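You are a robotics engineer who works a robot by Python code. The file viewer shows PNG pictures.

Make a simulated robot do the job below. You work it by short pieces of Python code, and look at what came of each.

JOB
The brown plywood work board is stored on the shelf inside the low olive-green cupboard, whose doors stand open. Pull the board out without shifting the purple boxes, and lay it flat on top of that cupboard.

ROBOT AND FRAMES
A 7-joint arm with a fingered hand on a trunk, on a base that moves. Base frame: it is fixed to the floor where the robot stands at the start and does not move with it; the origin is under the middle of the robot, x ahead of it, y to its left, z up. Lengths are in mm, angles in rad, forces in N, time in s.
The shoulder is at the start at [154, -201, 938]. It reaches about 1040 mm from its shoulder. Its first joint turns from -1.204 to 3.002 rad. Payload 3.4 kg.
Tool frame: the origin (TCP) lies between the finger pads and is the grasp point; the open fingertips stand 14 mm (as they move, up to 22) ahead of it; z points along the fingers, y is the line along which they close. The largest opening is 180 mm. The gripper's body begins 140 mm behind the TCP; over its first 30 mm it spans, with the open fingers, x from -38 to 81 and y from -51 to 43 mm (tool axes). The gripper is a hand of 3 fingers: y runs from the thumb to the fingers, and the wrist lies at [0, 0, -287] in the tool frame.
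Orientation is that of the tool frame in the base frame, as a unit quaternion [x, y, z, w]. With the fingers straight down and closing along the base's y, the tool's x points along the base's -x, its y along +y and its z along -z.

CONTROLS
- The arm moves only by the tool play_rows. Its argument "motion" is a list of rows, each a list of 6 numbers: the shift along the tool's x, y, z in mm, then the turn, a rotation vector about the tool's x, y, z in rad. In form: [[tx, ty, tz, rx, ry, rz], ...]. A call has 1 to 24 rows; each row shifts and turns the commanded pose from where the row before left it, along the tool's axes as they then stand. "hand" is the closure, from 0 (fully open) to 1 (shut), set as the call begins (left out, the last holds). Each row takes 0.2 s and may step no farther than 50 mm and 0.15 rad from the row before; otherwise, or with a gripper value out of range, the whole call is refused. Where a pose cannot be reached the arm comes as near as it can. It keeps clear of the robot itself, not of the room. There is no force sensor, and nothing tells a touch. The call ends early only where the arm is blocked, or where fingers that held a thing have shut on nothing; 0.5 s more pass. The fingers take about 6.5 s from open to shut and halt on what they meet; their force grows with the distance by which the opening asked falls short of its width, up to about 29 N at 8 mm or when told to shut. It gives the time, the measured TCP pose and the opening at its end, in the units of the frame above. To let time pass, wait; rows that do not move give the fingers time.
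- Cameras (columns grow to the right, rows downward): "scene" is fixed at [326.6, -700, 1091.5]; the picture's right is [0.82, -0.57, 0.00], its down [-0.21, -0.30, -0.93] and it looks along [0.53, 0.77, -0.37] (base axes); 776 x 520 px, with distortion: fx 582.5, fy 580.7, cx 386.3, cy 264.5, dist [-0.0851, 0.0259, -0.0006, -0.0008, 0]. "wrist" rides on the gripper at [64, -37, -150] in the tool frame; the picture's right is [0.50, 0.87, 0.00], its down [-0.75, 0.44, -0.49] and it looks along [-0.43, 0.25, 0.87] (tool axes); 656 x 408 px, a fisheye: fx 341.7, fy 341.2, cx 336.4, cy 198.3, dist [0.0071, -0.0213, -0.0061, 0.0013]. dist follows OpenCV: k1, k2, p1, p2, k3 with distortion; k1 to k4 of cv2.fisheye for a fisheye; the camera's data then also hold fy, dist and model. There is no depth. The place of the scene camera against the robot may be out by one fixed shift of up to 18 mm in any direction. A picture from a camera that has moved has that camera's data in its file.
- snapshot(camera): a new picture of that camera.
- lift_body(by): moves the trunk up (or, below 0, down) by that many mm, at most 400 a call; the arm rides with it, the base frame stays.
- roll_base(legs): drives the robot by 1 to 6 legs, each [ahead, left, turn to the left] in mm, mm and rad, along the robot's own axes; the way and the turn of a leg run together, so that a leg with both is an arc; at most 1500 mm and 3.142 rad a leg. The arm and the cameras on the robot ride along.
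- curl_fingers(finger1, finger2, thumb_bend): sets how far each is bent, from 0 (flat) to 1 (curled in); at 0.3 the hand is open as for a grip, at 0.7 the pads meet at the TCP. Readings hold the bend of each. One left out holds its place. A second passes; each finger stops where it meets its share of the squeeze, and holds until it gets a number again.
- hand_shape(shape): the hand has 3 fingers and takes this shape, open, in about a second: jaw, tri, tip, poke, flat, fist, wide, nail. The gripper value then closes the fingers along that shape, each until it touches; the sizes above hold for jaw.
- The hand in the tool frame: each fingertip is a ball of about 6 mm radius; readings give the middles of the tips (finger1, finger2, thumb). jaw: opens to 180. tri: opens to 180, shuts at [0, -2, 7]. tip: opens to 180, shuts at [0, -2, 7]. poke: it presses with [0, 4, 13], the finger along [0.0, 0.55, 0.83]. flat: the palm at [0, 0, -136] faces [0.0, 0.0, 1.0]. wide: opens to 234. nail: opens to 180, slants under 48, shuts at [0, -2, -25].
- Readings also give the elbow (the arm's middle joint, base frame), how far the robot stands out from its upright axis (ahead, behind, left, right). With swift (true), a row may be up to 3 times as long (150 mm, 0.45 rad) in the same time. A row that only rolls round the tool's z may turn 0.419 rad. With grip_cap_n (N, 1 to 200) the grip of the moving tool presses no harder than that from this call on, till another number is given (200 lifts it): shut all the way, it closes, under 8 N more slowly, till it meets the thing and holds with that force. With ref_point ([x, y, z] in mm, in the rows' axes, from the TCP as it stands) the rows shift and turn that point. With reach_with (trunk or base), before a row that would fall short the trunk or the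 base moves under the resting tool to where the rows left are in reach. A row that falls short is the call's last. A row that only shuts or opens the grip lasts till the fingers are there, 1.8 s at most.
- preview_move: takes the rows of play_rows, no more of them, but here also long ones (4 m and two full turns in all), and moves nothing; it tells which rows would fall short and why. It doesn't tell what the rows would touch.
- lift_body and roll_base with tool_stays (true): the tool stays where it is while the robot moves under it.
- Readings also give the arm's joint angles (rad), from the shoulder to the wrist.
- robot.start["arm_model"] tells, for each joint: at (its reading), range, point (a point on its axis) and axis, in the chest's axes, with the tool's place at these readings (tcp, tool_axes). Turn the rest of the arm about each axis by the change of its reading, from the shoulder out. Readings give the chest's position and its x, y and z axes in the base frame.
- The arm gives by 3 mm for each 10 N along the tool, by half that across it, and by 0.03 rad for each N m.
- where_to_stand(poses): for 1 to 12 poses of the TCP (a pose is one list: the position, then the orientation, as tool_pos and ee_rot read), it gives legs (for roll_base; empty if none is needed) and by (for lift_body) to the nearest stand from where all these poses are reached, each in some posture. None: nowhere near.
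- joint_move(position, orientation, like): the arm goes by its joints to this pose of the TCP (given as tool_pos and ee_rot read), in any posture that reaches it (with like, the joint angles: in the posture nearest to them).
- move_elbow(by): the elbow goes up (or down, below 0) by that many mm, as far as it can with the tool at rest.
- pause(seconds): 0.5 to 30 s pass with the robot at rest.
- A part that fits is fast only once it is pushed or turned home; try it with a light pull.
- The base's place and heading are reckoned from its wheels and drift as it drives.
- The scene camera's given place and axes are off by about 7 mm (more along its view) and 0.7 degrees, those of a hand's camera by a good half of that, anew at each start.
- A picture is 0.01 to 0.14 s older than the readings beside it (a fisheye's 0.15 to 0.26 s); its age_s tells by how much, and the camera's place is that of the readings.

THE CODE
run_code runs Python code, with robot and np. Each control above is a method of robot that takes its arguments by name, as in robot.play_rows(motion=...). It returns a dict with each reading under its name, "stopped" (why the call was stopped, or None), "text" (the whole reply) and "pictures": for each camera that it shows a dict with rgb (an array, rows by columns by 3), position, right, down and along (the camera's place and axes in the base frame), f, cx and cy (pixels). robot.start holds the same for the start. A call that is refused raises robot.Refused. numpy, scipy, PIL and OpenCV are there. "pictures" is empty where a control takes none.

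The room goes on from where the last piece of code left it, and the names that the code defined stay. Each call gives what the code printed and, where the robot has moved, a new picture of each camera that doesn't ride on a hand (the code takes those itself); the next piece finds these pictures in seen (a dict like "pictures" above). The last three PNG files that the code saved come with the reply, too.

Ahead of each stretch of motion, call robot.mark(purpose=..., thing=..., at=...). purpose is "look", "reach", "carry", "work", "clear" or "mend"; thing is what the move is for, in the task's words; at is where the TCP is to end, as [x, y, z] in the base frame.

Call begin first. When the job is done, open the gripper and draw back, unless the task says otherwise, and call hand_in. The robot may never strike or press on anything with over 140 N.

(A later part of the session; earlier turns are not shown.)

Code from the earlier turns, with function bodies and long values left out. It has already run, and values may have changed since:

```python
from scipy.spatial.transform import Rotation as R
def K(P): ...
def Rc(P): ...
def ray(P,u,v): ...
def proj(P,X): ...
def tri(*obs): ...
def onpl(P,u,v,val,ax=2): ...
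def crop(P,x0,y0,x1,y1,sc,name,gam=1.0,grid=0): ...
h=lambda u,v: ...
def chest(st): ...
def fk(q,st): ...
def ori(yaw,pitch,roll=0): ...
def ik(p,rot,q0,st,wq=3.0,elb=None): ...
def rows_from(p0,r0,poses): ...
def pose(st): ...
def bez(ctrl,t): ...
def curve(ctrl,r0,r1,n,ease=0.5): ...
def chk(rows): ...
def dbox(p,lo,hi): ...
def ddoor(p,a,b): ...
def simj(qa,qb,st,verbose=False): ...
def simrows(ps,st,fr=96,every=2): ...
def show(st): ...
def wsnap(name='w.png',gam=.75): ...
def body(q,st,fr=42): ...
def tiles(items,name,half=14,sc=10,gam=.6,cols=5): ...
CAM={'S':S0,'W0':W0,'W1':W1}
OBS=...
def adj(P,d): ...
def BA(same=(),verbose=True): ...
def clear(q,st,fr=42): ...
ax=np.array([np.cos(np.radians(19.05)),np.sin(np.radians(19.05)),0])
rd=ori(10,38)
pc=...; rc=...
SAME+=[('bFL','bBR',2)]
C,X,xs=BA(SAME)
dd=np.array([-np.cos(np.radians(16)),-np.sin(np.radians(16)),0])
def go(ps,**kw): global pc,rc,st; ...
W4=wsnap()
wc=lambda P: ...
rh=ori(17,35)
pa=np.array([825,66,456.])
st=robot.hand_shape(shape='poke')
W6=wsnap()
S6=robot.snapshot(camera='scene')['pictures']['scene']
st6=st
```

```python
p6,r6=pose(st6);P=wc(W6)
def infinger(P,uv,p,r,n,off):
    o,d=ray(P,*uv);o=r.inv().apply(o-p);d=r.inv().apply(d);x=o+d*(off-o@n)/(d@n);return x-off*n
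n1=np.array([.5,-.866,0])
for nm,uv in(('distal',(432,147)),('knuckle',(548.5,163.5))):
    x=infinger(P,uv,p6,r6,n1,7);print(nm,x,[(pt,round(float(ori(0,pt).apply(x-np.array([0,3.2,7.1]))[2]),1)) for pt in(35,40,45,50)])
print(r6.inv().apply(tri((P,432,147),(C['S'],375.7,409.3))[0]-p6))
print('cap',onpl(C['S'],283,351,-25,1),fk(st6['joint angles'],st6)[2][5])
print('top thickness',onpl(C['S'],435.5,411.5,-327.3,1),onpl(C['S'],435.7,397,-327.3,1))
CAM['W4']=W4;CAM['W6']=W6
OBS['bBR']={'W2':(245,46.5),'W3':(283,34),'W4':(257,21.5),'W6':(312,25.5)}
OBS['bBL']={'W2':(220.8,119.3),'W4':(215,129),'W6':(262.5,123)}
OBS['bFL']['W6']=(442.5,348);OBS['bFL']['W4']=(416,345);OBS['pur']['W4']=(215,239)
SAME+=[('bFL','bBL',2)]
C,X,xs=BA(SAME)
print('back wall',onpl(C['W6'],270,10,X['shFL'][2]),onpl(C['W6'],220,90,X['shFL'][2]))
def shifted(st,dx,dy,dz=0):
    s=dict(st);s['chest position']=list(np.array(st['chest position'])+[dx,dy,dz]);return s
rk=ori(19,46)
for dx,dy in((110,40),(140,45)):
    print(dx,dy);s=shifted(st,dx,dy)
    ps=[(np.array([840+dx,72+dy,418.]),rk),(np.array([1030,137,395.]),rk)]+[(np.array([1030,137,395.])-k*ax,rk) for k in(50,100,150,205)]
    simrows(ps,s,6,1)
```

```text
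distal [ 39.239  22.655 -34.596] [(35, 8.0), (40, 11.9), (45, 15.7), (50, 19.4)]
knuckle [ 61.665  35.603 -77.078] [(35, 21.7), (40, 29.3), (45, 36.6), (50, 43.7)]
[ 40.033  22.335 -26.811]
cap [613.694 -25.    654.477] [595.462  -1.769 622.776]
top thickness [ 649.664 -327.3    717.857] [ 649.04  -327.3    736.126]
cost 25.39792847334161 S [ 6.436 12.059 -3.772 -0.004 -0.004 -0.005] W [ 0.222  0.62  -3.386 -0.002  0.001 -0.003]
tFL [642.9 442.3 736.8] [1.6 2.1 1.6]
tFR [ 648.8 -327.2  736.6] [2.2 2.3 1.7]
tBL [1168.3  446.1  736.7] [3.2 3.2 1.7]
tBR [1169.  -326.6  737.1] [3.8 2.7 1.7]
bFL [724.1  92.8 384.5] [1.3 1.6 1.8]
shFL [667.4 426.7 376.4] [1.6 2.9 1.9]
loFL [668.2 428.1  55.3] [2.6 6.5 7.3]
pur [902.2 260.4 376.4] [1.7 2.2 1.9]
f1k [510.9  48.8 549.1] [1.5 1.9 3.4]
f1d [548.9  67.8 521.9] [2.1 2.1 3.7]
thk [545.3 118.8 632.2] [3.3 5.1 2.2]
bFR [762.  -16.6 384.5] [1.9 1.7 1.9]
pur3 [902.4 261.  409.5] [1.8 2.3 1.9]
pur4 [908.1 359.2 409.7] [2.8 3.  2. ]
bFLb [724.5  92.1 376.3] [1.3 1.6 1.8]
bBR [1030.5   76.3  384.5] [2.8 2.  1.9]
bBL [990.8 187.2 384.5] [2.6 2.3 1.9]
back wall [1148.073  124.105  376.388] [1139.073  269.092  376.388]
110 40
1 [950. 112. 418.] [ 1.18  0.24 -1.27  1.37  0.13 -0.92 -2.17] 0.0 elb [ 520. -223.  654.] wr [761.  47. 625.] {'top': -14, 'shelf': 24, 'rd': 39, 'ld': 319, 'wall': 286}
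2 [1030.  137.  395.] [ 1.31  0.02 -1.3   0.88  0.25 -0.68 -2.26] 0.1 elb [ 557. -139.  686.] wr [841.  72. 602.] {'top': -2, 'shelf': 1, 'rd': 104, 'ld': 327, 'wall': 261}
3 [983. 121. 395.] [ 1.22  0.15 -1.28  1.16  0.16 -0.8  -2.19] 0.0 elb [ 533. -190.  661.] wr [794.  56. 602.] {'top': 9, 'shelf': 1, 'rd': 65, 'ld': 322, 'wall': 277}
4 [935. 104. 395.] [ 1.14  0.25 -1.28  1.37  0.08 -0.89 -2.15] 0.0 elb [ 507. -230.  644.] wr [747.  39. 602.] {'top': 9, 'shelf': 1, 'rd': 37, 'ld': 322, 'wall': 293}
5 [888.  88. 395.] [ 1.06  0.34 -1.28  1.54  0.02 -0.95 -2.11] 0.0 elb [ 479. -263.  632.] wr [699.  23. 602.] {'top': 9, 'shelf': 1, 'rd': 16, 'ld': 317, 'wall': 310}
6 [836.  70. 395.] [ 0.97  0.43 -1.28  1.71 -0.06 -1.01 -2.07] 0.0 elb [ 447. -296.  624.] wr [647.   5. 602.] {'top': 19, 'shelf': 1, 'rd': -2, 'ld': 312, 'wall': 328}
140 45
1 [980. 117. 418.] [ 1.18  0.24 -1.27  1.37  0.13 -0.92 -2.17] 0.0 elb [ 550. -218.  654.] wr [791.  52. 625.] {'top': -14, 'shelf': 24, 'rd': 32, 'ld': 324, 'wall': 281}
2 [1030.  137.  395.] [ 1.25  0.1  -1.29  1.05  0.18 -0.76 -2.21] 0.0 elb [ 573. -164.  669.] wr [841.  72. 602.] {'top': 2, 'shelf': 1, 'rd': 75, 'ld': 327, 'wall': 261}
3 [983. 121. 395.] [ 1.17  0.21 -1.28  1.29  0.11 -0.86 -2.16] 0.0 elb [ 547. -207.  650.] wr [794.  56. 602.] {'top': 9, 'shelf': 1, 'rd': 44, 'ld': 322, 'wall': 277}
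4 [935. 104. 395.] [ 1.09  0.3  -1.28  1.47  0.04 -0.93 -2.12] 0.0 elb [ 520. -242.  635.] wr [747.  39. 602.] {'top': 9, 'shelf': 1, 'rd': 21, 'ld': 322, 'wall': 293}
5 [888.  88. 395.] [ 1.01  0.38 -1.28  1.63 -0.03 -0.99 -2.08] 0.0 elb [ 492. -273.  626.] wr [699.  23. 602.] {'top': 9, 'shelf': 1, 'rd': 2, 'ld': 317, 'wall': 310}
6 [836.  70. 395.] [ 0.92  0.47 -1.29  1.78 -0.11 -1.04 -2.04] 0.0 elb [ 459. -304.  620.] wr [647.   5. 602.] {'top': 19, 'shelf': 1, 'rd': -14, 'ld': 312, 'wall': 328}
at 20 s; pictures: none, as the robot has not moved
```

```python
def clear(q,st,fr=42):
    B,r=body(q,st,fr)
    return dict(top=(dbox(B,[643,-327,717],[1168,447,737])-r).min(),shelf=(dbox(B,[666,-305,357],[1160,425,377])-r).min(),rd=(ddoor(B,[644,-313],[305,-445])-r).min(),ld=(ddoor(B,[640,432],[288,400])-r).min(),wall=(455-B[:,1]-r).min())
print('wrist top',onpl(C['S'],265,335,-5,1),onpl(C['S'],265,335,-30,1))
rk=ori(13,41);s=shifted(st,100,75)
simrows([(pc+[100,75,0],rc),(np.array([1030,137,393.]),rk)]+[(np.array([1030,137,393.])-k*ax,rk) for k in(50,100,150,205)],s,6,1)
robot.mark(purpose='reach',thing='brown plywood work board',at=[1030,137,393])
st=robot.roll_base(legs=[[100,75,0]]);show(st)
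print(robot.preview_move(motion=[[0,0,0,0,0,0]])['text'],(pose(st)[0]+pose(st)[1].apply(st['fingertips'])).round(1))
W7=wsnap();st7=st
```

```text
wrist top [596.164  -5.    676.882] [586.636 -30.    691.232]
1 [925. 141. 456.] [ 1.07  0.3  -1.24  1.49 -0.18 -0.88 -2.  ] 0.0 elb [ 477. -212.  633.] wr [700.  72. 621.] {'top': 21, 'shelf': 63, 'rd': 65, 'ld': 280, 'wall': 254}
2 [1030.  137.  393.] [ 1.25  0.05 -1.25  0.87  0.01 -0.65 -2.06] 0.1 elb [ 532. -117.  670.] wr [819.  88. 581.] {'top': 23, 'shelf': -1, 'rd': 133, 'ld': 302, 'wall': 252}
3 [983. 121. 393.] [ 1.16  0.18 -1.24  1.14 -0.05 -0.76 -2.02] 0.0 elb [ 506. -166.  647.] wr [771.  72. 581.] {'top': 48, 'shelf': -1, 'rd': 97, 'ld': 298, 'wall': 268}
4 [935. 104. 393.] [ 1.07  0.28 -1.23  1.35 -0.11 -0.85 -2.  ] 0.0 elb [ 477. -205.  631.] wr [724.  56. 581.] {'top': 61, 'shelf': -1, 'rd': 72, 'ld': 301, 'wall': 285}
5 [888.  88. 393.] [ 0.99  0.37 -1.23  1.52 -0.17 -0.91 -1.97] 0.0 elb [ 447. -238.  621.] wr [677.  39. 581.] {'top': 61, 'shelf': -1, 'rd': 52, 'ld': 309, 'wall': 301}
6 [836.  70. 393.] [ 0.9   0.46 -1.23  1.68 -0.24 -0.97 -1.93] 0.0 elb [ 413. -270.  615.] wr [625.  21. 581.] {'top': 62, 'shelf': -1, 'rd': 34, 'ld': 306, 'wall': 319}
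None {'clock': 22.2, 'tool_pos': [926.4, 143.5, 454.6], 'ee_rot': [0.713, -0.527, 0.274, -0.372], 'opening': 0.0, 'bend': [0.74, 0.74, 0.7], 'fingertips': [[14.2, 8.7, -45.9], [-14.9, 8.5, -46.2], [-0.2, 0.2, 7.4]], 'joint angles': [1.072, 0.305, -1.239, 1.51, -0.19, -0.888, -1.995], 'elbow': [474.8, -212.9, 634.6], 'chest position': [242.5, 73.1, 945.7], 'robot x, y, heading': [102.5, 75.6, -0.005], 'trunk travel left (down, up)': [-53.0, 489.0], 'stands out': [840.0, 277.0, 263.0, 368.0]}
every row is in reach
fingertips at the last pose, as now bent (base frame): [[890.0, 117.0, 476.0], [881.0, 143.0, 476.0], [932.0, 144.0, 452.0]] [[889.9 117.4 473.7]
 [881.2 145.1 474.1]
 [932.  145.4 450.2]]
at 22 s; pictures: scene, w.png
```

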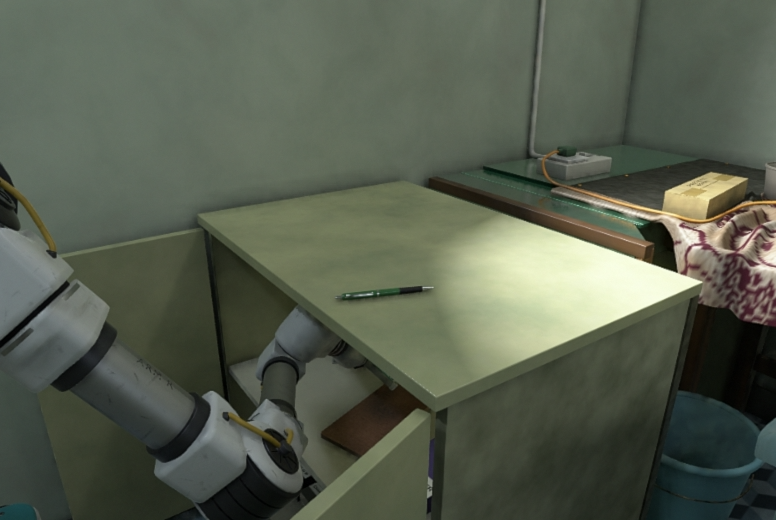

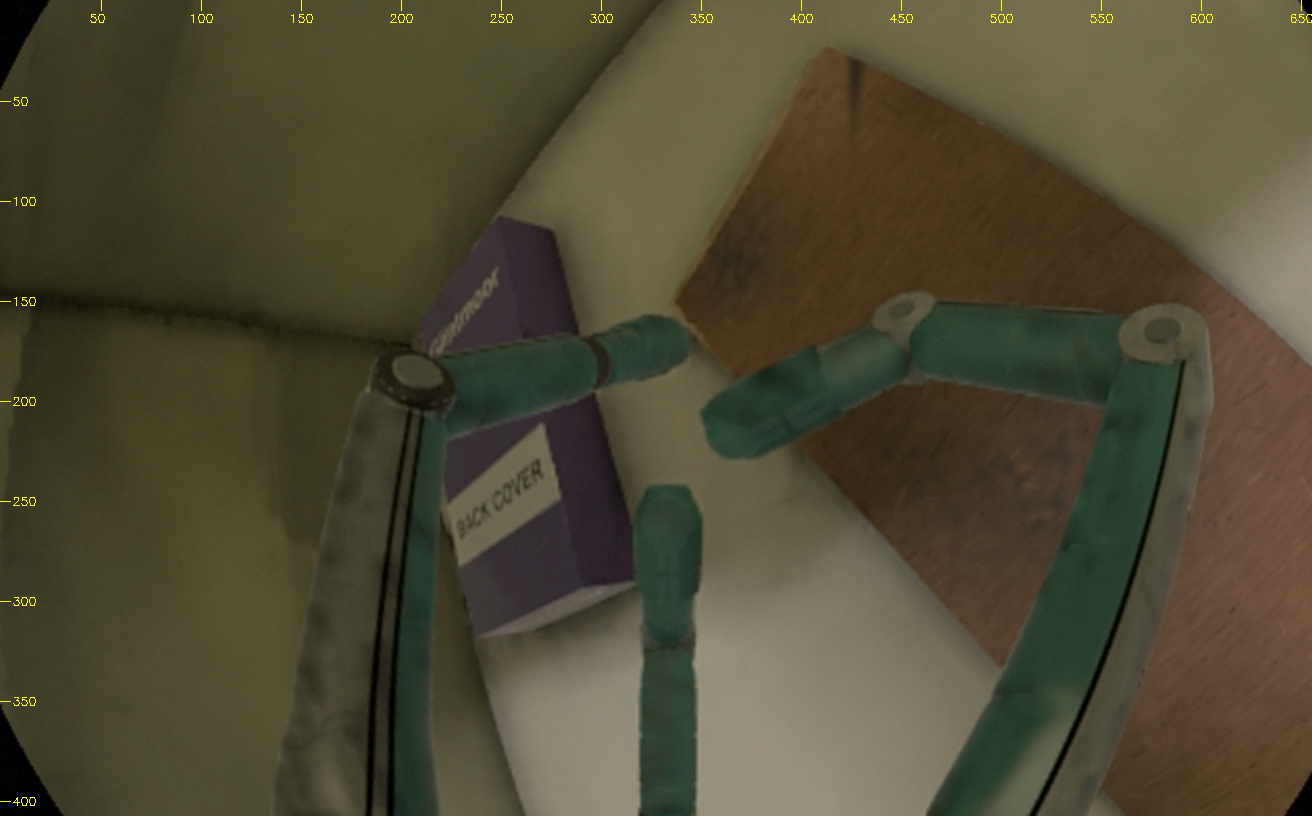

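```python
p7,r7=pose(st7);P=wc(W7)
for nm,uv in(('distal',(451,153.5)),('knuckle',(580.5,164))):
    x=infinger(P,uv,p7,r7,n1,7);print(nm,x,[(pt,round(float(ori(0,pt).apply(x-np.array([0,.2,7.4]))[2]),1)) for pt in(35,40,45,50)])
for zb in(384.5,387):
    print([onpl(P,*uv,zb).round(1) for uv in((411,21),(336,150),(655,183),(560,407))],onpl(P,290.5,293,409.5+zb-384.5),onpl(P,237,318,409.5+zb-384.5))
print(X['bBR'],X['bBL'],X['pur3'],X['pur4'])
crop(W7,280,130,480,330,6,'a.png',.6,10)
```

```text
distal [ 45.117  26.049 -44.032] [(35, 8.3), (40, 13.3), (45, 18.1), (50, 22.8)]
knuckle [ 70.724  40.833 -83.724] [(35, 19.0), (40, 27.4), (45, 35.7), (50, 43.7)]
[array([1036. ,   76.1,  384.5]), array([994.5, 188. , 384.5]), array([848. ,  12.4, 384.5]), array([762.2, 109.6, 384.5])] [904.109 265.223 409.5  ] [911.159 366.177 409.5  ]
[array([1033.5,   75.8,  387. ]), array([992.6, 186.2, 387. ]), array([847.9,  12.9, 387. ]), array([763.3, 108.8, 387. ])] [903.219 261.953 412.   ] [910.162 361.38  412.   ]
[1030.519   76.305  384.505] [990.781 187.172 384.539] [902.444 260.957 409.538] [908.129 359.225 409.661]
at 22 s; pictures: a.png
```

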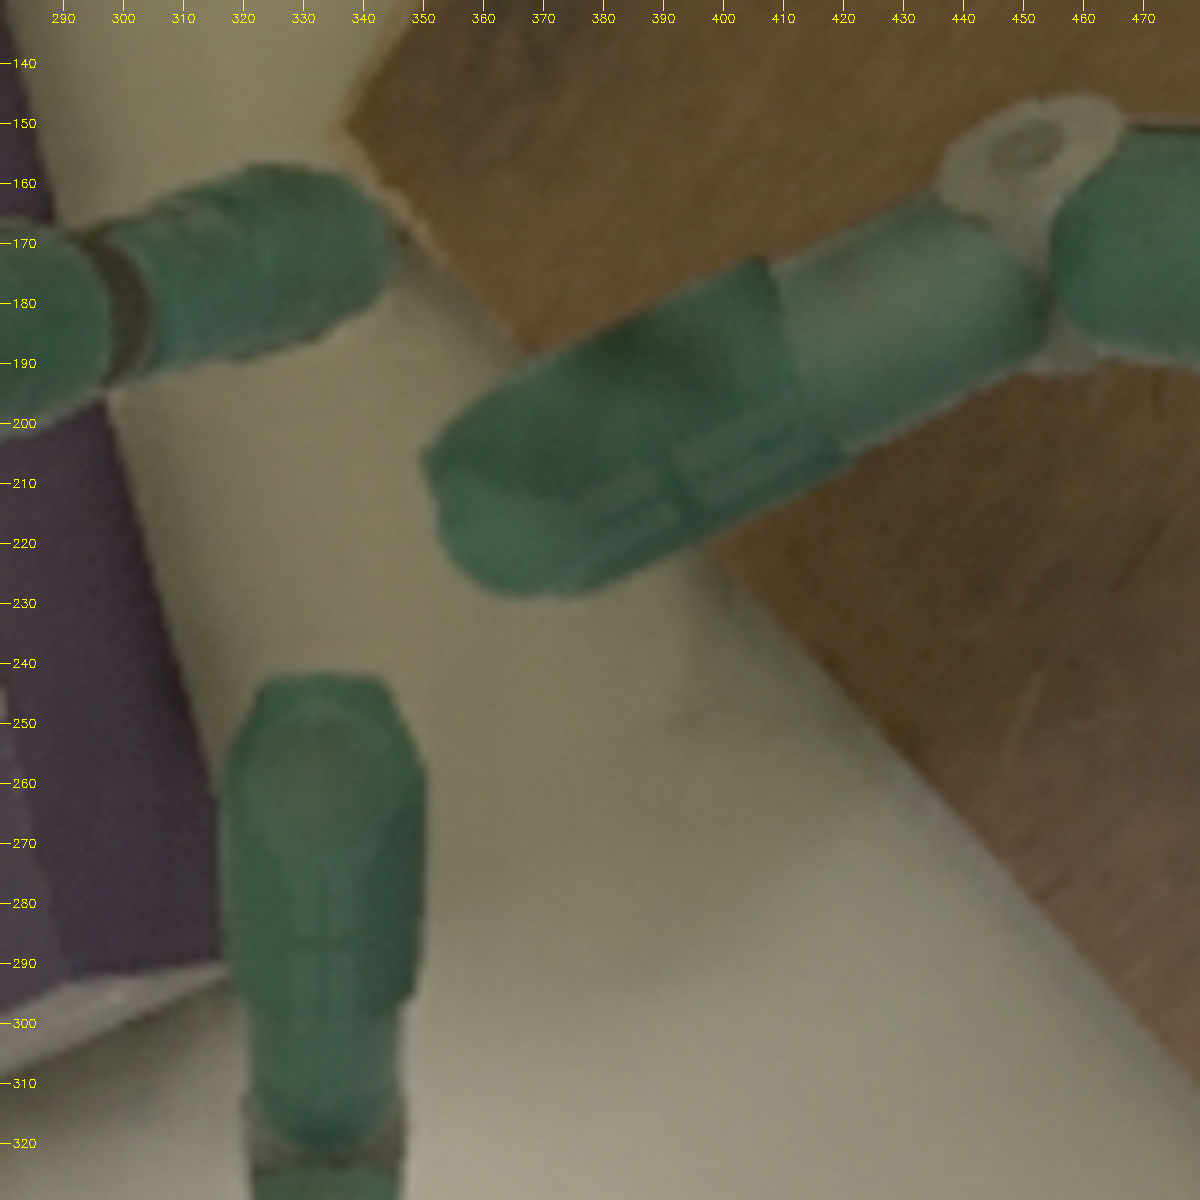

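```python
def sync(rguess=None):
    """recover the commanded pose from previews (nothing moves)"""
    global pc,rc
    ft=np.array(st['fingertips']);key='fingertips at the last pose, as now bent (base frame)';A=[];Bq=[]
    for d in([0,0,0],[300,0,0],[-300,0,0],[0,300,0],[0,-300,0],[0,0,300],[0,0,-300]):
        A+=list(ft+d);Bq+=list(robot.preview_move(motion=[[*d,0,0,0]])[key])
    A,Bq=np.array(A),np.array(Bq);rc,res=R.align_vectors(Bq-Bq.mean(0),A-A.mean(0));pc=Bq.mean(0)-rc.apply(A.mean(0))
    print('sync',pc,round(res,1),'meas-cmd',pose(st)[0]-pc,(rc.inv()*pose(st)[1]).as_rotvec())
sync()
assert np.linalg.norm(pose(st)[0]-pc)<5
far=np.array([1013.5,131.5,385.0]);tt=np.array([0,.2,7.4]);rk=ori(14,41)
ph=far+20*ax-rk.apply(tt);print(ph)
go(curve([pc,[985,138,425],ph+[0,0,32],ph],rc,rk,9,ease=.8))
W8=wsnap();st8=st
```

```text
sync [926.337 142.234 456.458] 3.5 meas-cmd [ 0.063  1.266 -1.858] [-0.001 -0.     0.002]
[1027.113  136.709  390.006]
(9, np.float64(21.3), np.float64(0.019)) every row is in reach
None {'clock': 24.5, 'tool_pos': [1026.3, 137.6, 389.3], 'ee_rot': [0.715, -0.56, 0.256, -0.33], 'opening': 0.0, 'bend': [0.74, 0.74, 0.7], 'fingertips': [[14.2, 8.7, -45.9], [-14.9, 8.5, -46.2], [0.3, -0.3, 7.7]], 'joint angles': [1.237, 0.084, -1.262, 0.927, -0.002, -0.644, -2.046], 'elbow': [529.4, -125.4, 667.0], 'chest position': [242.6, 73.4, 945.8], 'robot x, y, heading': [102.6, 75.4, -0.005], 'trunk travel left (down, up)': [-53.0, 489.0], 'stands out': [941.0, 277.0, 263.0, 288.0]}
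err [-0.813  0.891 -0.706] [ 0.007 -0.002  0.003] 
tips [[990.4, 114.0, 412.5], [983.3, 142.2, 413.0], [1032.2, 138.8, 384.5]]
at 24 s; pictures: scene, w.png
```

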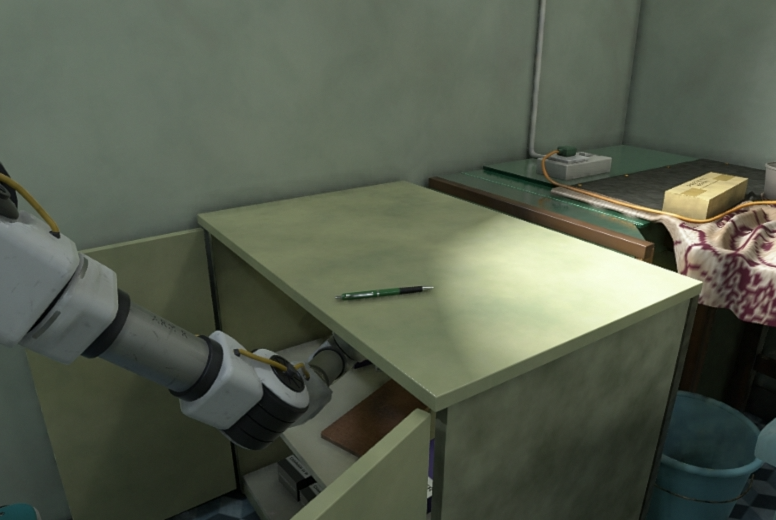

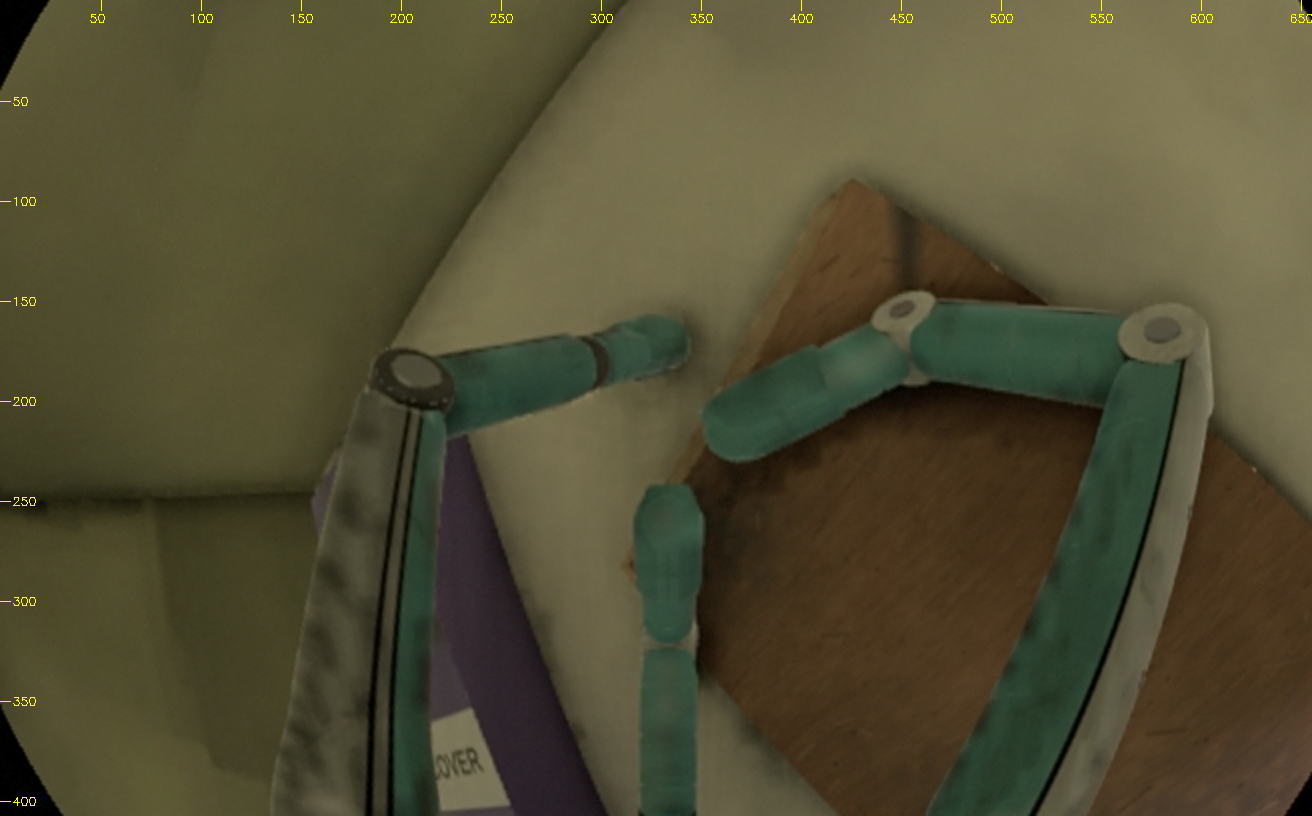

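```python
print(tri((wc(W7),411,21),(wc(W8),423,87)),tri((wc(W7),336,150),(wc(W8),310,283)))
print([onpl(wc(W8),*uv,385).round(1) for uv in((423,87),(310,283))])
robot.mark(purpose='work',thing='brown plywood work board',at=(ph-203*ax).tolist())
go([(ph-s*ax+[0,0,-.5],rk) for s in(5,12,20,32,47,63,78,90,96)])
W9=wsnap();st9=st
```

```text
(array([1029.712,   75.103,  390.732]), [0.1, 0.1]) (array([990.782, 184.644, 389.681]), [0.3, 0.3])
[array([1033.1,   76.1,  385. ]), array([992.3, 190. , 385. ])]
(9, np.float64(16.0), np.float64(0.0)) every row is in reach
None {'clock': 26.9, 'tool_pos': [936.5, 105.8, 389.0], 'ee_rot': [0.716, -0.559, 0.257, -0.33], 'opening': 0.0, 'bend': [0.74, 0.74, 0.7], 'fingertips': [[14.2, 8.7, -45.9], [-14.9, 8.5, -46.2], [-0.8, 0.1, 6.6]], 'joint angles': [1.073, 0.295, -1.25, 1.358, -0.12, -0.829, -1.983], 'elbow': [475.7, -210.2, 630.8], 'chest position': [242.0, 73.0, 945.8], 'robot x, y, heading': [102.5, 75.4, -0.005], 'trunk travel left (down, up)': [-53.0, 489.0], 'stands out': [850.0, 278.0, 263.0, 367.0]}
err [ 0.129  0.425 -0.506] [ 0.008 -0.001 -0.   ] 
tips [[900.6, 82.2, 412.2], [893.5, 110.4, 412.6], [941.1, 107.8, 384.6]]
at 27 s; pictures: scene, w.png
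```

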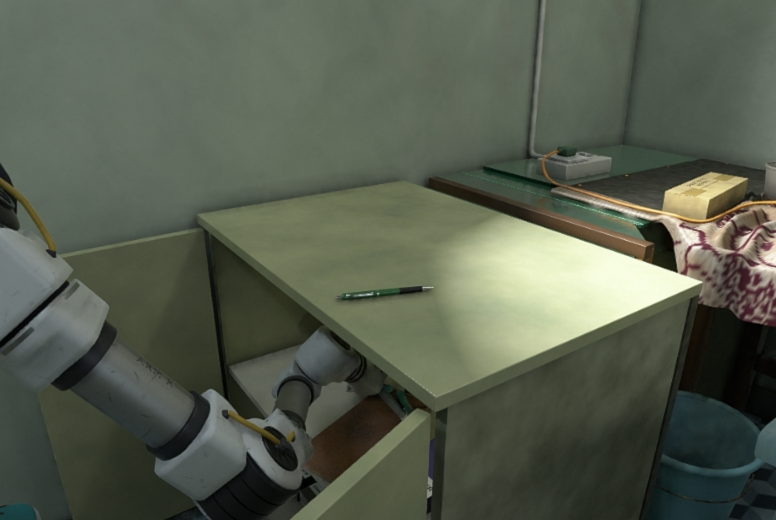

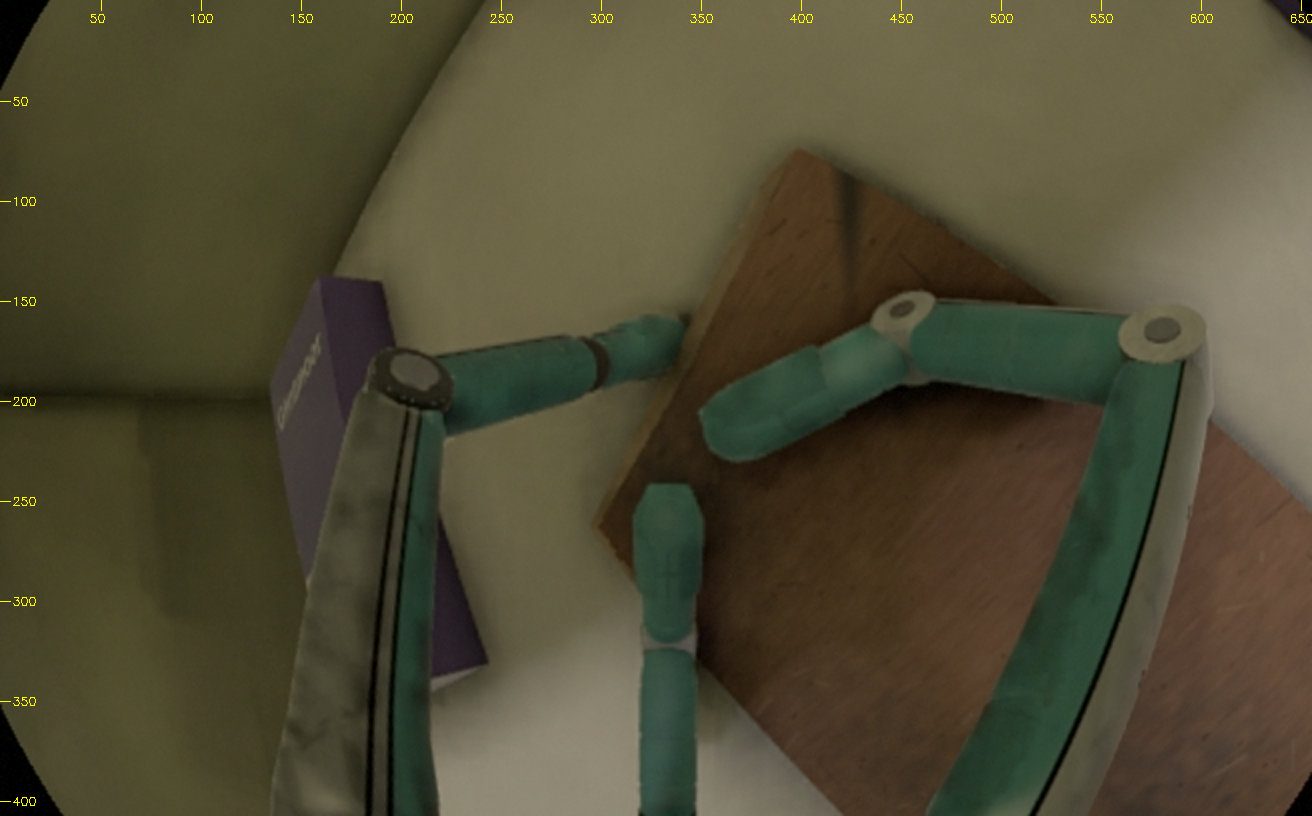

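```python
a,b,c,d=[onpl(wc(W9),*uv,386.5) for uv in((396,72),(296.5,263),(655,256),(419,407))];print(a,b,c,d)
ang=lambda v:np.degrees(np.arctan2(v[1],v[0]))
print(ang(a-c),ang(b-d),ang(b-a)-90,(a+b)/2)
cog=(a+b)/2-141.5*ax;rem=(cog[0]-703)/ax[0];print(cog,rem)
assert abs(ang(a-c)-19)<2.5 and 95<rem<112
p_=pc.copy()
go(curve([p_,p_-rem*ax],rk,rk,9,ease=.7))
W10=wsnap();st10=st
```

```text
[956.189  51.363 386.5  ] [914.881 161.272 386.5  ] [828.734   6.008 386.5  ] [816.056 128.065 386.5  ]
19.588486859911924 18.573685317563847 20.59812994241679 [935.535 106.318 386.5  ]
[801.784  60.133 386.5  ] 104.50741562984862
(9, np.float64(15.6), np.float64(0.0)) every row is in reach
None {'clock': 29.2, 'tool_pos': [837.6, 70.8, 389.0], 'ee_rot': [0.716, -0.56, 0.257, -0.33], 'opening': 0.0, 'bend': [0.74, 0.74, 0.7], 'fingertips': [[14.2, 8.7, -45.9], [-14.9, 8.5, -46.2], [-0.8, 0.1, 6.6]], 'joint angles': [0.909, 0.469, -1.255, 1.677, -0.25, -0.944, -1.916], 'elbow': [415.0, -273.0, 618.8], 'chest position': [241.2, 73.2, 945.9], 'robot x, y, heading': [102.5, 75.4, -0.005], 'trunk travel left (down, up)': [-53.0, 489.0], 'stands out': [751.0, 278.0, 263.0, 428.0]}
err [ 0.013 -0.464 -0.506] [ 0.007 -0.001  0.001] 
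tips [[801.7, 47.2, 412.2], [794.6, 75.4, 412.6], [842.2, 72.8, 384.6]]
at 29 s; pictures: scene, w.png
```

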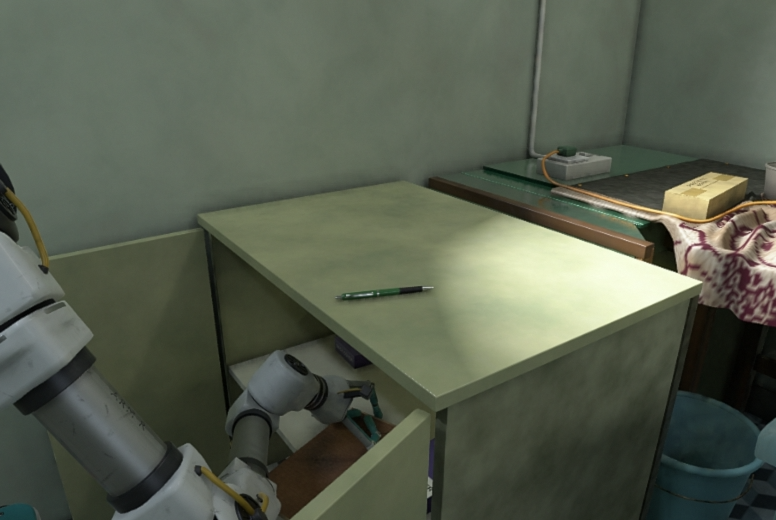

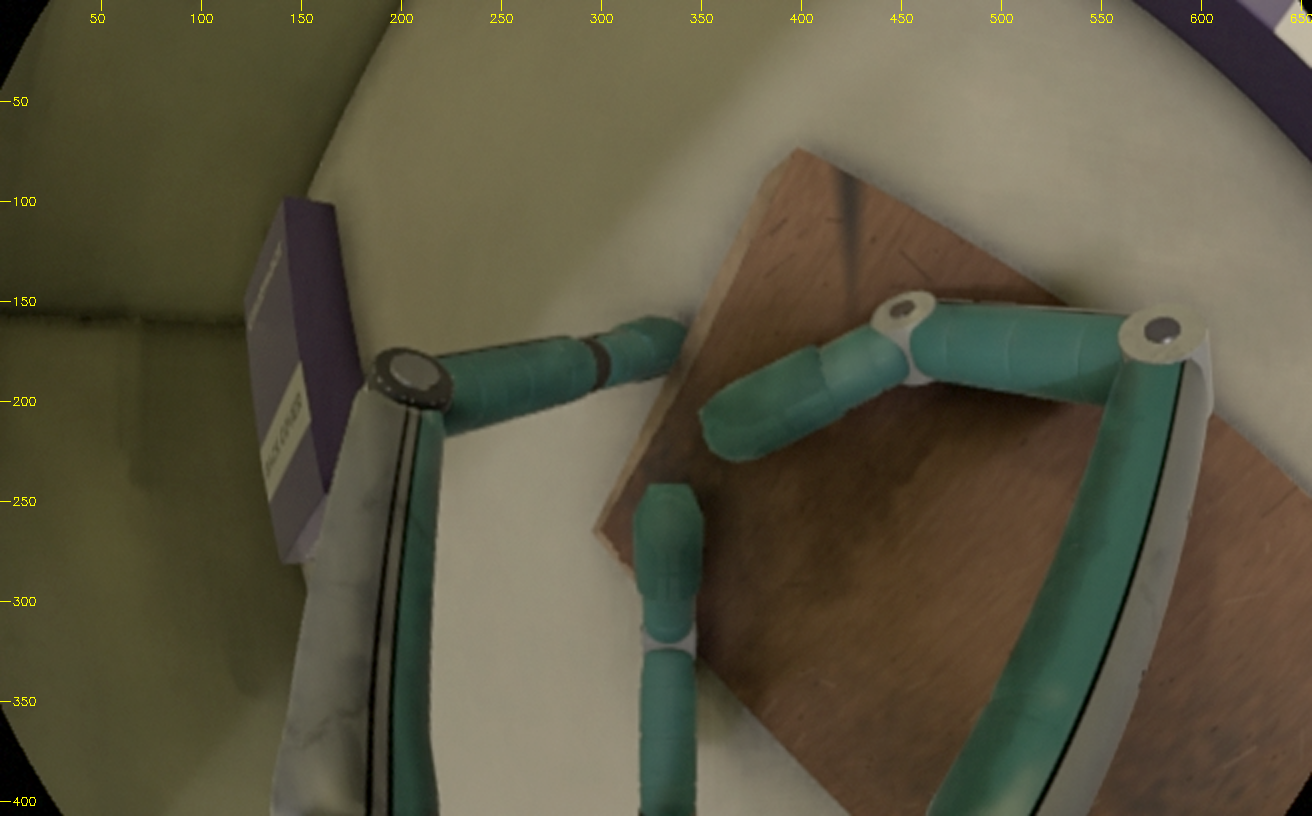

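```python
a,b,c,d=[onpl(wc(W10),*uv,386.5) for uv in((396,72),(296,265),(655,246),(425,407))];print(a,b,ang(a-c),ang(b-d),ang(b-a)-90)
yb=(ang(a-c)+ang(b-d))/2;axb=np.array([np.cos(np.radians(yb)),np.sin(np.radians(yb)),0]);Fb=(a+b)/2-283*axb;print(yb,Fb)
r_a=ori(14,30);p_a=np.array([745,35,465.])
psA=[(pc+4*ax+[0,0,3],rk)]+curve([pc+4*ax+[0,0,3],pc+[8,2,65],p_a],rk,r_a,7,ease=.3)
q=simrows(psA,st,6,2)
s=shifted(st,-100,0);s['joint angles']=q
rg=ori(yb,0);ppre=Fb-35*axb;ppre[2]=385
psB=curve([p_a+[-100,0,0],ppre+[0,0,85]-5*axb,ppre+[0,0,70]-15*axb,ppre],r_a,rg,12)
q=simrows(psB,s,50,2);s['joint angles']=q;print()
q=simrows([(ppre+k*axb,rg) for k in(40,80,112,60,0,-50,-100,-145)],s,14,1)
```

```text
[859.349  16.888 386.5  ] [817.168 128.035 386.5  ] 20.64056729153534 20.710463561917532 20.782137762321568
20.675515426726434 [573.485 -27.459 386.5  ]
2 [841.  72. 406.] [ 0.92  0.47 -1.25  1.7  -0.24 -0.96 -1.93] 0.0 elb [ 419. -275.  621.] wr [626.  19. 590.] {'top': 53, 'shelf': 12, 'rd': 27, 'ld': 306, 'wall': 318}
4 [827.  66. 435.] [ 0.89  0.52 -1.24  1.79 -0.31 -0.98 -1.9 ] 0.0 elb [ 405. -291.  622.] wr [602.  10. 606.] {'top': 43, 'shelf': 42, 'rd': 17, 'ld': 307, 'wall': 324}
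6 [790.  52. 456.] [ 0.8   0.59 -1.23  1.91 -0.44 -1.   -1.85] 0.0 elb [ 374. -317.  623.] wr [556.  -6. 612.] {'top': 61, 'shelf': 63, 'rd': 4, 'ld': 312, 'wall': 338}
8 [745.  35. 465.] [ 0.7   0.67 -1.23  2.   -0.6  -0.99 -1.77] 0.0 elb [ 336. -343.  628.] wr [504. -25. 609.] {'top': 102, 'shelf': 69, 'rd': -6, 'ld': 323, 'wall': 355}
2 [610.  10. 466.] [ 0.59  0.77 -1.22  2.03 -0.79 -0.92 -1.63] 0.0 elb [ 202. -373.  643.] wr [361. -56. 594.] {'top': 147, 'shelf': 70, 'rd': 36, 'ld': 336, 'wall': 381}
4 [572. -16. 463.] [ 0.49  0.87 -1.2   2.   -1.08 -0.85 -1.37] 0.0 elb [ 171. -402.  666.] wr [315. -90. 567.] {'top': 169, 'shelf': 93, 'rd': 50, 'ld': 360, 'wall': 408}
6 [547. -33. 453.] [ 0.46  0.92 -1.22  1.9  -1.39 -0.86 -1.07] 0.0 elb [ 162. -416.  680.] wr [ 282. -116.  527.] {'top': 199, 'shelf': 107, 'rd': 56, 'ld': 376, 'wall': 427}
8 [536. -41. 434.] [ 0.48  0.91 -1.26  1.75 -1.62 -0.92 -0.82] 0.0 elb [ 166. -411.  676.] wr [ 268. -132.  478.] {'top': 230, 'shelf': 107, 'rd': 53, 'ld': 384, 'wall': 435}
10 [537. -41. 408.] [ 0.52  0.84 -1.3   1.57 -1.79 -1.   -0.64] 0.0 elb [ 176. -394.  659.] wr [ 267. -139.  426.] {'top': 258, 'shelf': 100, 'rd': 49, 'ld': 385, 'wall': 436}
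12 [541. -40. 385.] [ 0.55  0.78 -1.33  1.41 -1.89 -1.07 -0.52] 0.0 elb [ 185. -374.  642.] wr [ 272. -141.  385.] {'top': 281, 'shelf': 93, 'rd': 49, 'ld': 385, 'wall': 435}

1 [578. -26. 385.] [ 0.61  0.73 -1.31  1.37 -1.87 -1.01 -0.51] 0.0 elb [ 204. -361.  634.] wr [ 309. -127.  385.] {'top': 263, 'shelf': 67, 'rd': 42, 'ld': 374, 'wall': 421}
2 [616. -12. 385.] [ 0.66  0.68 -1.3   1.32 -1.86 -0.95 -0.5 ] 0.0 elb [ 223. -345.  626.] wr [ 347. -113.  385.] {'top': 249, 'shelf': 30, 'rd': 39, 'ld': 363, 'wall': 407}
3 [646.  -0. 385.] [ 0.71  0.64 -1.3   1.27 -1.85 -0.92 -0.49] 0.0 elb [ 240. -332.  621.] wr [ 377. -102.  385.] {'top': 242, 'shelf': 0, 'rd': 41, 'ld': 355, 'wall': 396}
4 [597. -19. 385.] [ 0.63  0.71 -1.31  1.35 -1.86 -0.98 -0.51] 0.0 elb [ 213. -353.  630.] wr [ 328. -120.  385.] {'top': 256, 'shelf': 48, 'rd': 40, 'ld': 369, 'wall': 414}
5 [541. -40. 385.] [ 0.55  0.78 -1.33  1.41 -1.89 -1.07 -0.52] 0.0 elb [ 186. -374.  642.] wr [ 272. -141.  385.] {'top': 281, 'shelf': 104, 'rd': 49, 'ld': 385, 'wall': 435}
6 [494. -57. 385.] [ 0.48  0.82 -1.35  1.44 -1.91 -1.14 -0.51] 0.0 elb [ 165. -388.  653.] wr [ 225. -159.  385.] {'top': 308, 'shelf': 151, 'rd': 61, 'ld': 398, 'wall': 453}
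7 [447. -75. 385.] [ 0.42  0.86 -1.37  1.46 -1.94 -1.23 -0.51] 0.0 elb [ 146. -399.  663.] wr [ 178. -177.  385.] {'top': 340, 'shelf': 198, 'rd': 76, 'ld': 411, 'wall': 471}
8 [405. -91. 385.] [ 0.36  0.89 -1.39  1.45 -1.97 -1.3  -0.5 ] 0.0 elb [ 130. -406.  671.] wr [ 136. -192.  385.] {'top': 370, 'shelf': 240, 'rd': 89, 'ld': 423, 'wall': 487}
at 29 s; pictures: none, as the robot has not moved
```

```python
r_a=ori(12,31);p_a=np.array([838,72,462.])
psA=[(pc+4*ax+[0,0,3],rk)]+curve([pc+4*ax+[0,0,3],pc+[8,2,40],p_a],rk,r_a,5,ease=.3)
simrows(psA,st,6,6)
robot.mark(purpose='reach',thing='brown plywood work board',at=ppre.tolist())
go(psA)
st=robot.roll_base(legs=[[-135,15,0]]);show(st)
assert st['stopped'] is None
st=robot.hand_shape(shape='jaw');show(st)
sync();W11=wsnap();st11=st
```

```text
6 [838.  72. 462.] [ 0.87  0.49 -1.22  1.78 -0.44 -0.98 -1.84] 0.0 elb [ 402. -282.  616.] wr [597.  21. 610.] {'top': 42, 'shelf': 67, 'rd': 27, 'ld': 304, 'wall': 315}
(6, np.float64(15.9), np.float64(0.041)) every row is in reach
None {'clock': 31.6, 'tool_pos': [837.2, 73.5, 459.9], 'ee_rot': [0.676, -0.548, 0.311, -0.382], 'opening': 0.0, 'bend': [0.74, 0.74, 0.7], 'fingertips': [[14.2, 8.7, -45.9], [-14.9, 8.5, -46.2], [-0.8, 0.1, 6.6]], 'joint angles': [0.855, 0.489, -1.206, 1.794, -0.447, -0.991, -1.852], 'elbow': [398.0, -277.3, 613.5], 'chest position': [241.4, 73.0, 945.8], 'robot x, y, heading': [102.5, 75.4, -0.005], 'trunk travel left (down, up)': [-53.0, 489.0], 'stands out': [752.0, 278.0, 263.0, 433.0]}
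err [-0.8  1.5 -2.1] [ 0.     0.003 -0.   ] 
tips [[797.2, 50.6, 476.1], [791.1, 79.1, 476.4], [842.5, 75.4, 456.4]]
None {'clock': 33.3, 'tool_pos': [704.6, 88.6, 461.3], 'ee_rot': [0.676, -0.548, 0.311, -0.382], 'opening': 0.0, 'bend': [0.74, 0.74, 0.7], 'fingertips': [[13.3, 7.3, -46.6], [-14.9, 8.5, -46.2], [-0.8, 0.1, 6.6]], 'joint angles': [0.855, 0.489, -1.206, 1.794, -0.447, -0.991, -1.852], 'elbow': [264.8, -264.2, 617.0], 'chest position': [108.5, 88.6, 946.4], 'robot x, y, heading': [-33.1, 90.2, 0.002], 'trunk travel left (down, up)': [-53.0, 489.0], 'stands out': [752.0, 261.0, 257.0, 433.0]}
None {'clock': 34.2, 'tool_pos': [704.5, 88.8, 461.0], 'ee_rot': [0.676, -0.548, 0.311, -0.382], 'opening': 177.6, 'bend': [0.31, 0.32, 0.3], 'fingertips': [[80.7, 47.4, 8.1], [-80.3, 46.1, 7.8], [0.0, -95.6, 7.3]], 'joint angles': [0.855, 0.489, -1.206, 1.794, -0.447, -0.991, -1.852], 'elbow': [263.4, -260.8, 613.2], 'chest position': [108.6, 88.7, 946.4], 'robot x, y, heading': [-33.0, 90.3, 0.002], 'trunk travel left (down, up)': [-53.0, 489.0], 'stands out': [800.0, 262.0, 257.0, 433.0]}
sync [703.799  87.876 461.664] 2.6 meas-cmd [ 0.701  0.924 -0.664] [-0.     0.002 -0.   ]
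at 34 s; pictures: scene, w.png
```

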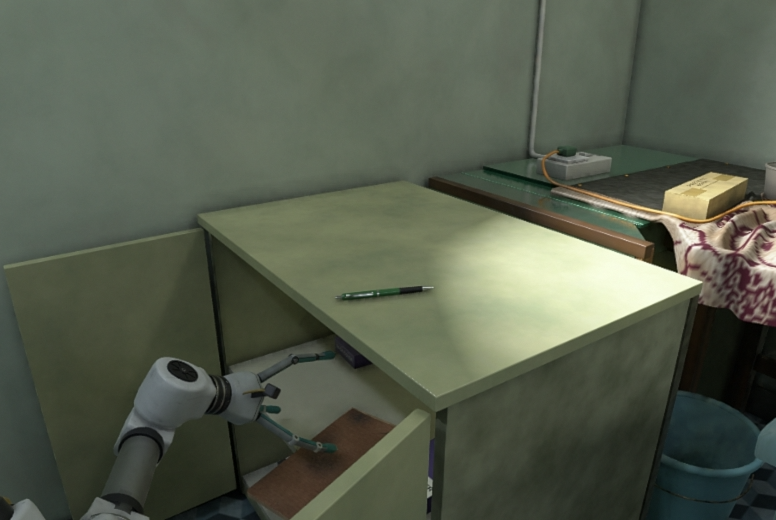

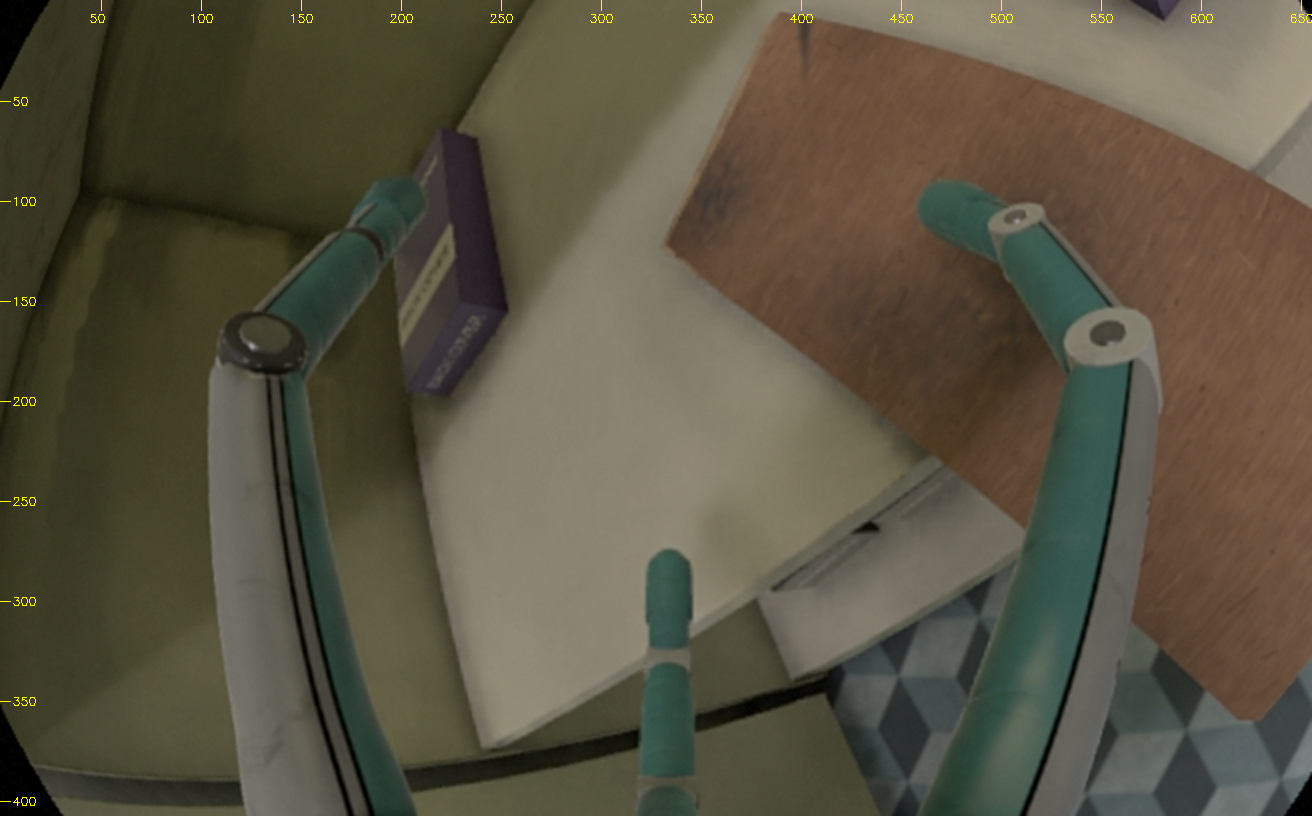

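```python
P=wc(W11)
BR,BL,FL=[onpl(P,*uv,386) for uv in((387,5),(331.5,122),(625,364))];print(BR,BL,FL,np.linalg.norm(BL-FL),ang(BL-FL))
print('shelf',onpl(P,625,84,377.5),onpl(P,463,227,377.5),onpl(P,241,374,377.5),'purR',onpl(P,582,10,377.5),'purL',onpl(P,253,154,377.5))
print('scene',onpl(C['S'],353,408,386),onpl(C['S'],247,487,386))
yb=ang(BL-FL);axb=(BL-FL)/np.linalg.norm(BL-FL);Fb=FL+(BR-BL)/2;print(Fb)
assert np.linalg.norm(Fb[:2]-[573,-27])<12
rg=ori(yb,0);ppre=Fb-36*axb;ppre[2]=378
psB=curve([pc,ppre+[0,0,100]+15*axb,ppre+[0,0,85]-20*axb,ppre],rc,rg,15)
simrows(psB,st,50,3)
go(psB,hand=0.62)
W12=wsnap();st12=st
```

```text
[862.448  17.421 386.   ] [817.437 126.41  386.   ] [550.46   25.479 386.   ] 285.41820399874024 20.709158571128878
shelf [671.385 -58.46  377.5  ] [671.813  76.608 377.5  ] [669.877 427.85  377.5  ] purR [724.735 -77.743 377.5  ] purL [906.786 261.674 377.5  ]
scene [814.43  123.405 386.   ] [554.058  31.138 386.   ]
[572.966 -29.015 386.   ]
3 [643.  39. 467.] [ 0.69  0.67 -1.18  1.92 -0.67 -0.9  -1.7 ] 0.0 elb [ 205. -326.  627.] wr [392. -21. 594.] {'top': 140, 'shelf': 56, 'rd': 66, 'ld': 309, 'wall': 350}
6 [580. -10. 465.] [ 0.51  0.84 -1.13  1.93 -1.08 -0.78 -1.35] 0.0 elb [ 147. -379.  660.] wr [319. -82. 560.] {'top': 166, 'shelf': 88, 'rd': 81, 'ld': 353, 'wall': 401}
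9 [544. -37. 446.] [ 0.47  0.92 -1.16  1.79 -1.51 -0.8  -0.9 ] 0.0 elb [ 135. -399.  680.] wr [ 275. -121.  504.] {'top': 212, 'shelf': 106, 'rd': 86, 'ld': 379, 'wall': 430}
12 [535. -43. 412.] [ 0.52  0.87 -1.23  1.57 -1.78 -0.91 -0.61] 0.0 elb [ 146. -385.  666.] wr [ 265. -138.  436.] {'top': 255, 'shelf': 103, 'rd': 80, 'ld': 387, 'wall': 438}
15 [539. -42. 378.] [ 0.57  0.77 -1.27  1.35 -1.93 -1.01 -0.43] 0.0 elb [ 161. -357.  642.] wr [ 271. -143.  378.] {'top': 288, 'shelf': 95, 'rd': 78, 'ld': 386, 'wall': 437}
(15, np.float64(28.9), np.float64(0.047)) every row is in reach
None {'clock': 38.4, 'tool_pos': [538.5, -39.6, 376.2], 'ee_rot': [-0.581, 0.403, -0.402, 0.582], 'opening': 68.4, 'bend': [0.55, 0.55, 0.55], 'fingertips': [[35.6, 20.2, 6.9], [-34.6, 19.7, 8.4], [-0.3, -40.6, 7.5]], 'joint angles': [0.515, 0.761, -1.178, 1.365, -1.99, -0.974, -0.424], 'elbow': [145.9, -353.5, 636.8], 'chest position': [107.5, 88.2, 946.2], 'robot x, y, heading': [-33.0, 90.2, 0.002], 'trunk travel left (down, up)': [-53.0, 489.0], 'stands out': [601.0, 261.0, 257.0, 529.0]}
err [-0.792  2.146 -1.8  ] [0.    0.002 0.002] 
tips [[557.5, -70.4, 355.9], [534.2, -4.2, 356.6], [545.4, -36.8, 416.8]]
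at 38 s; pictures: scene, w.png
```

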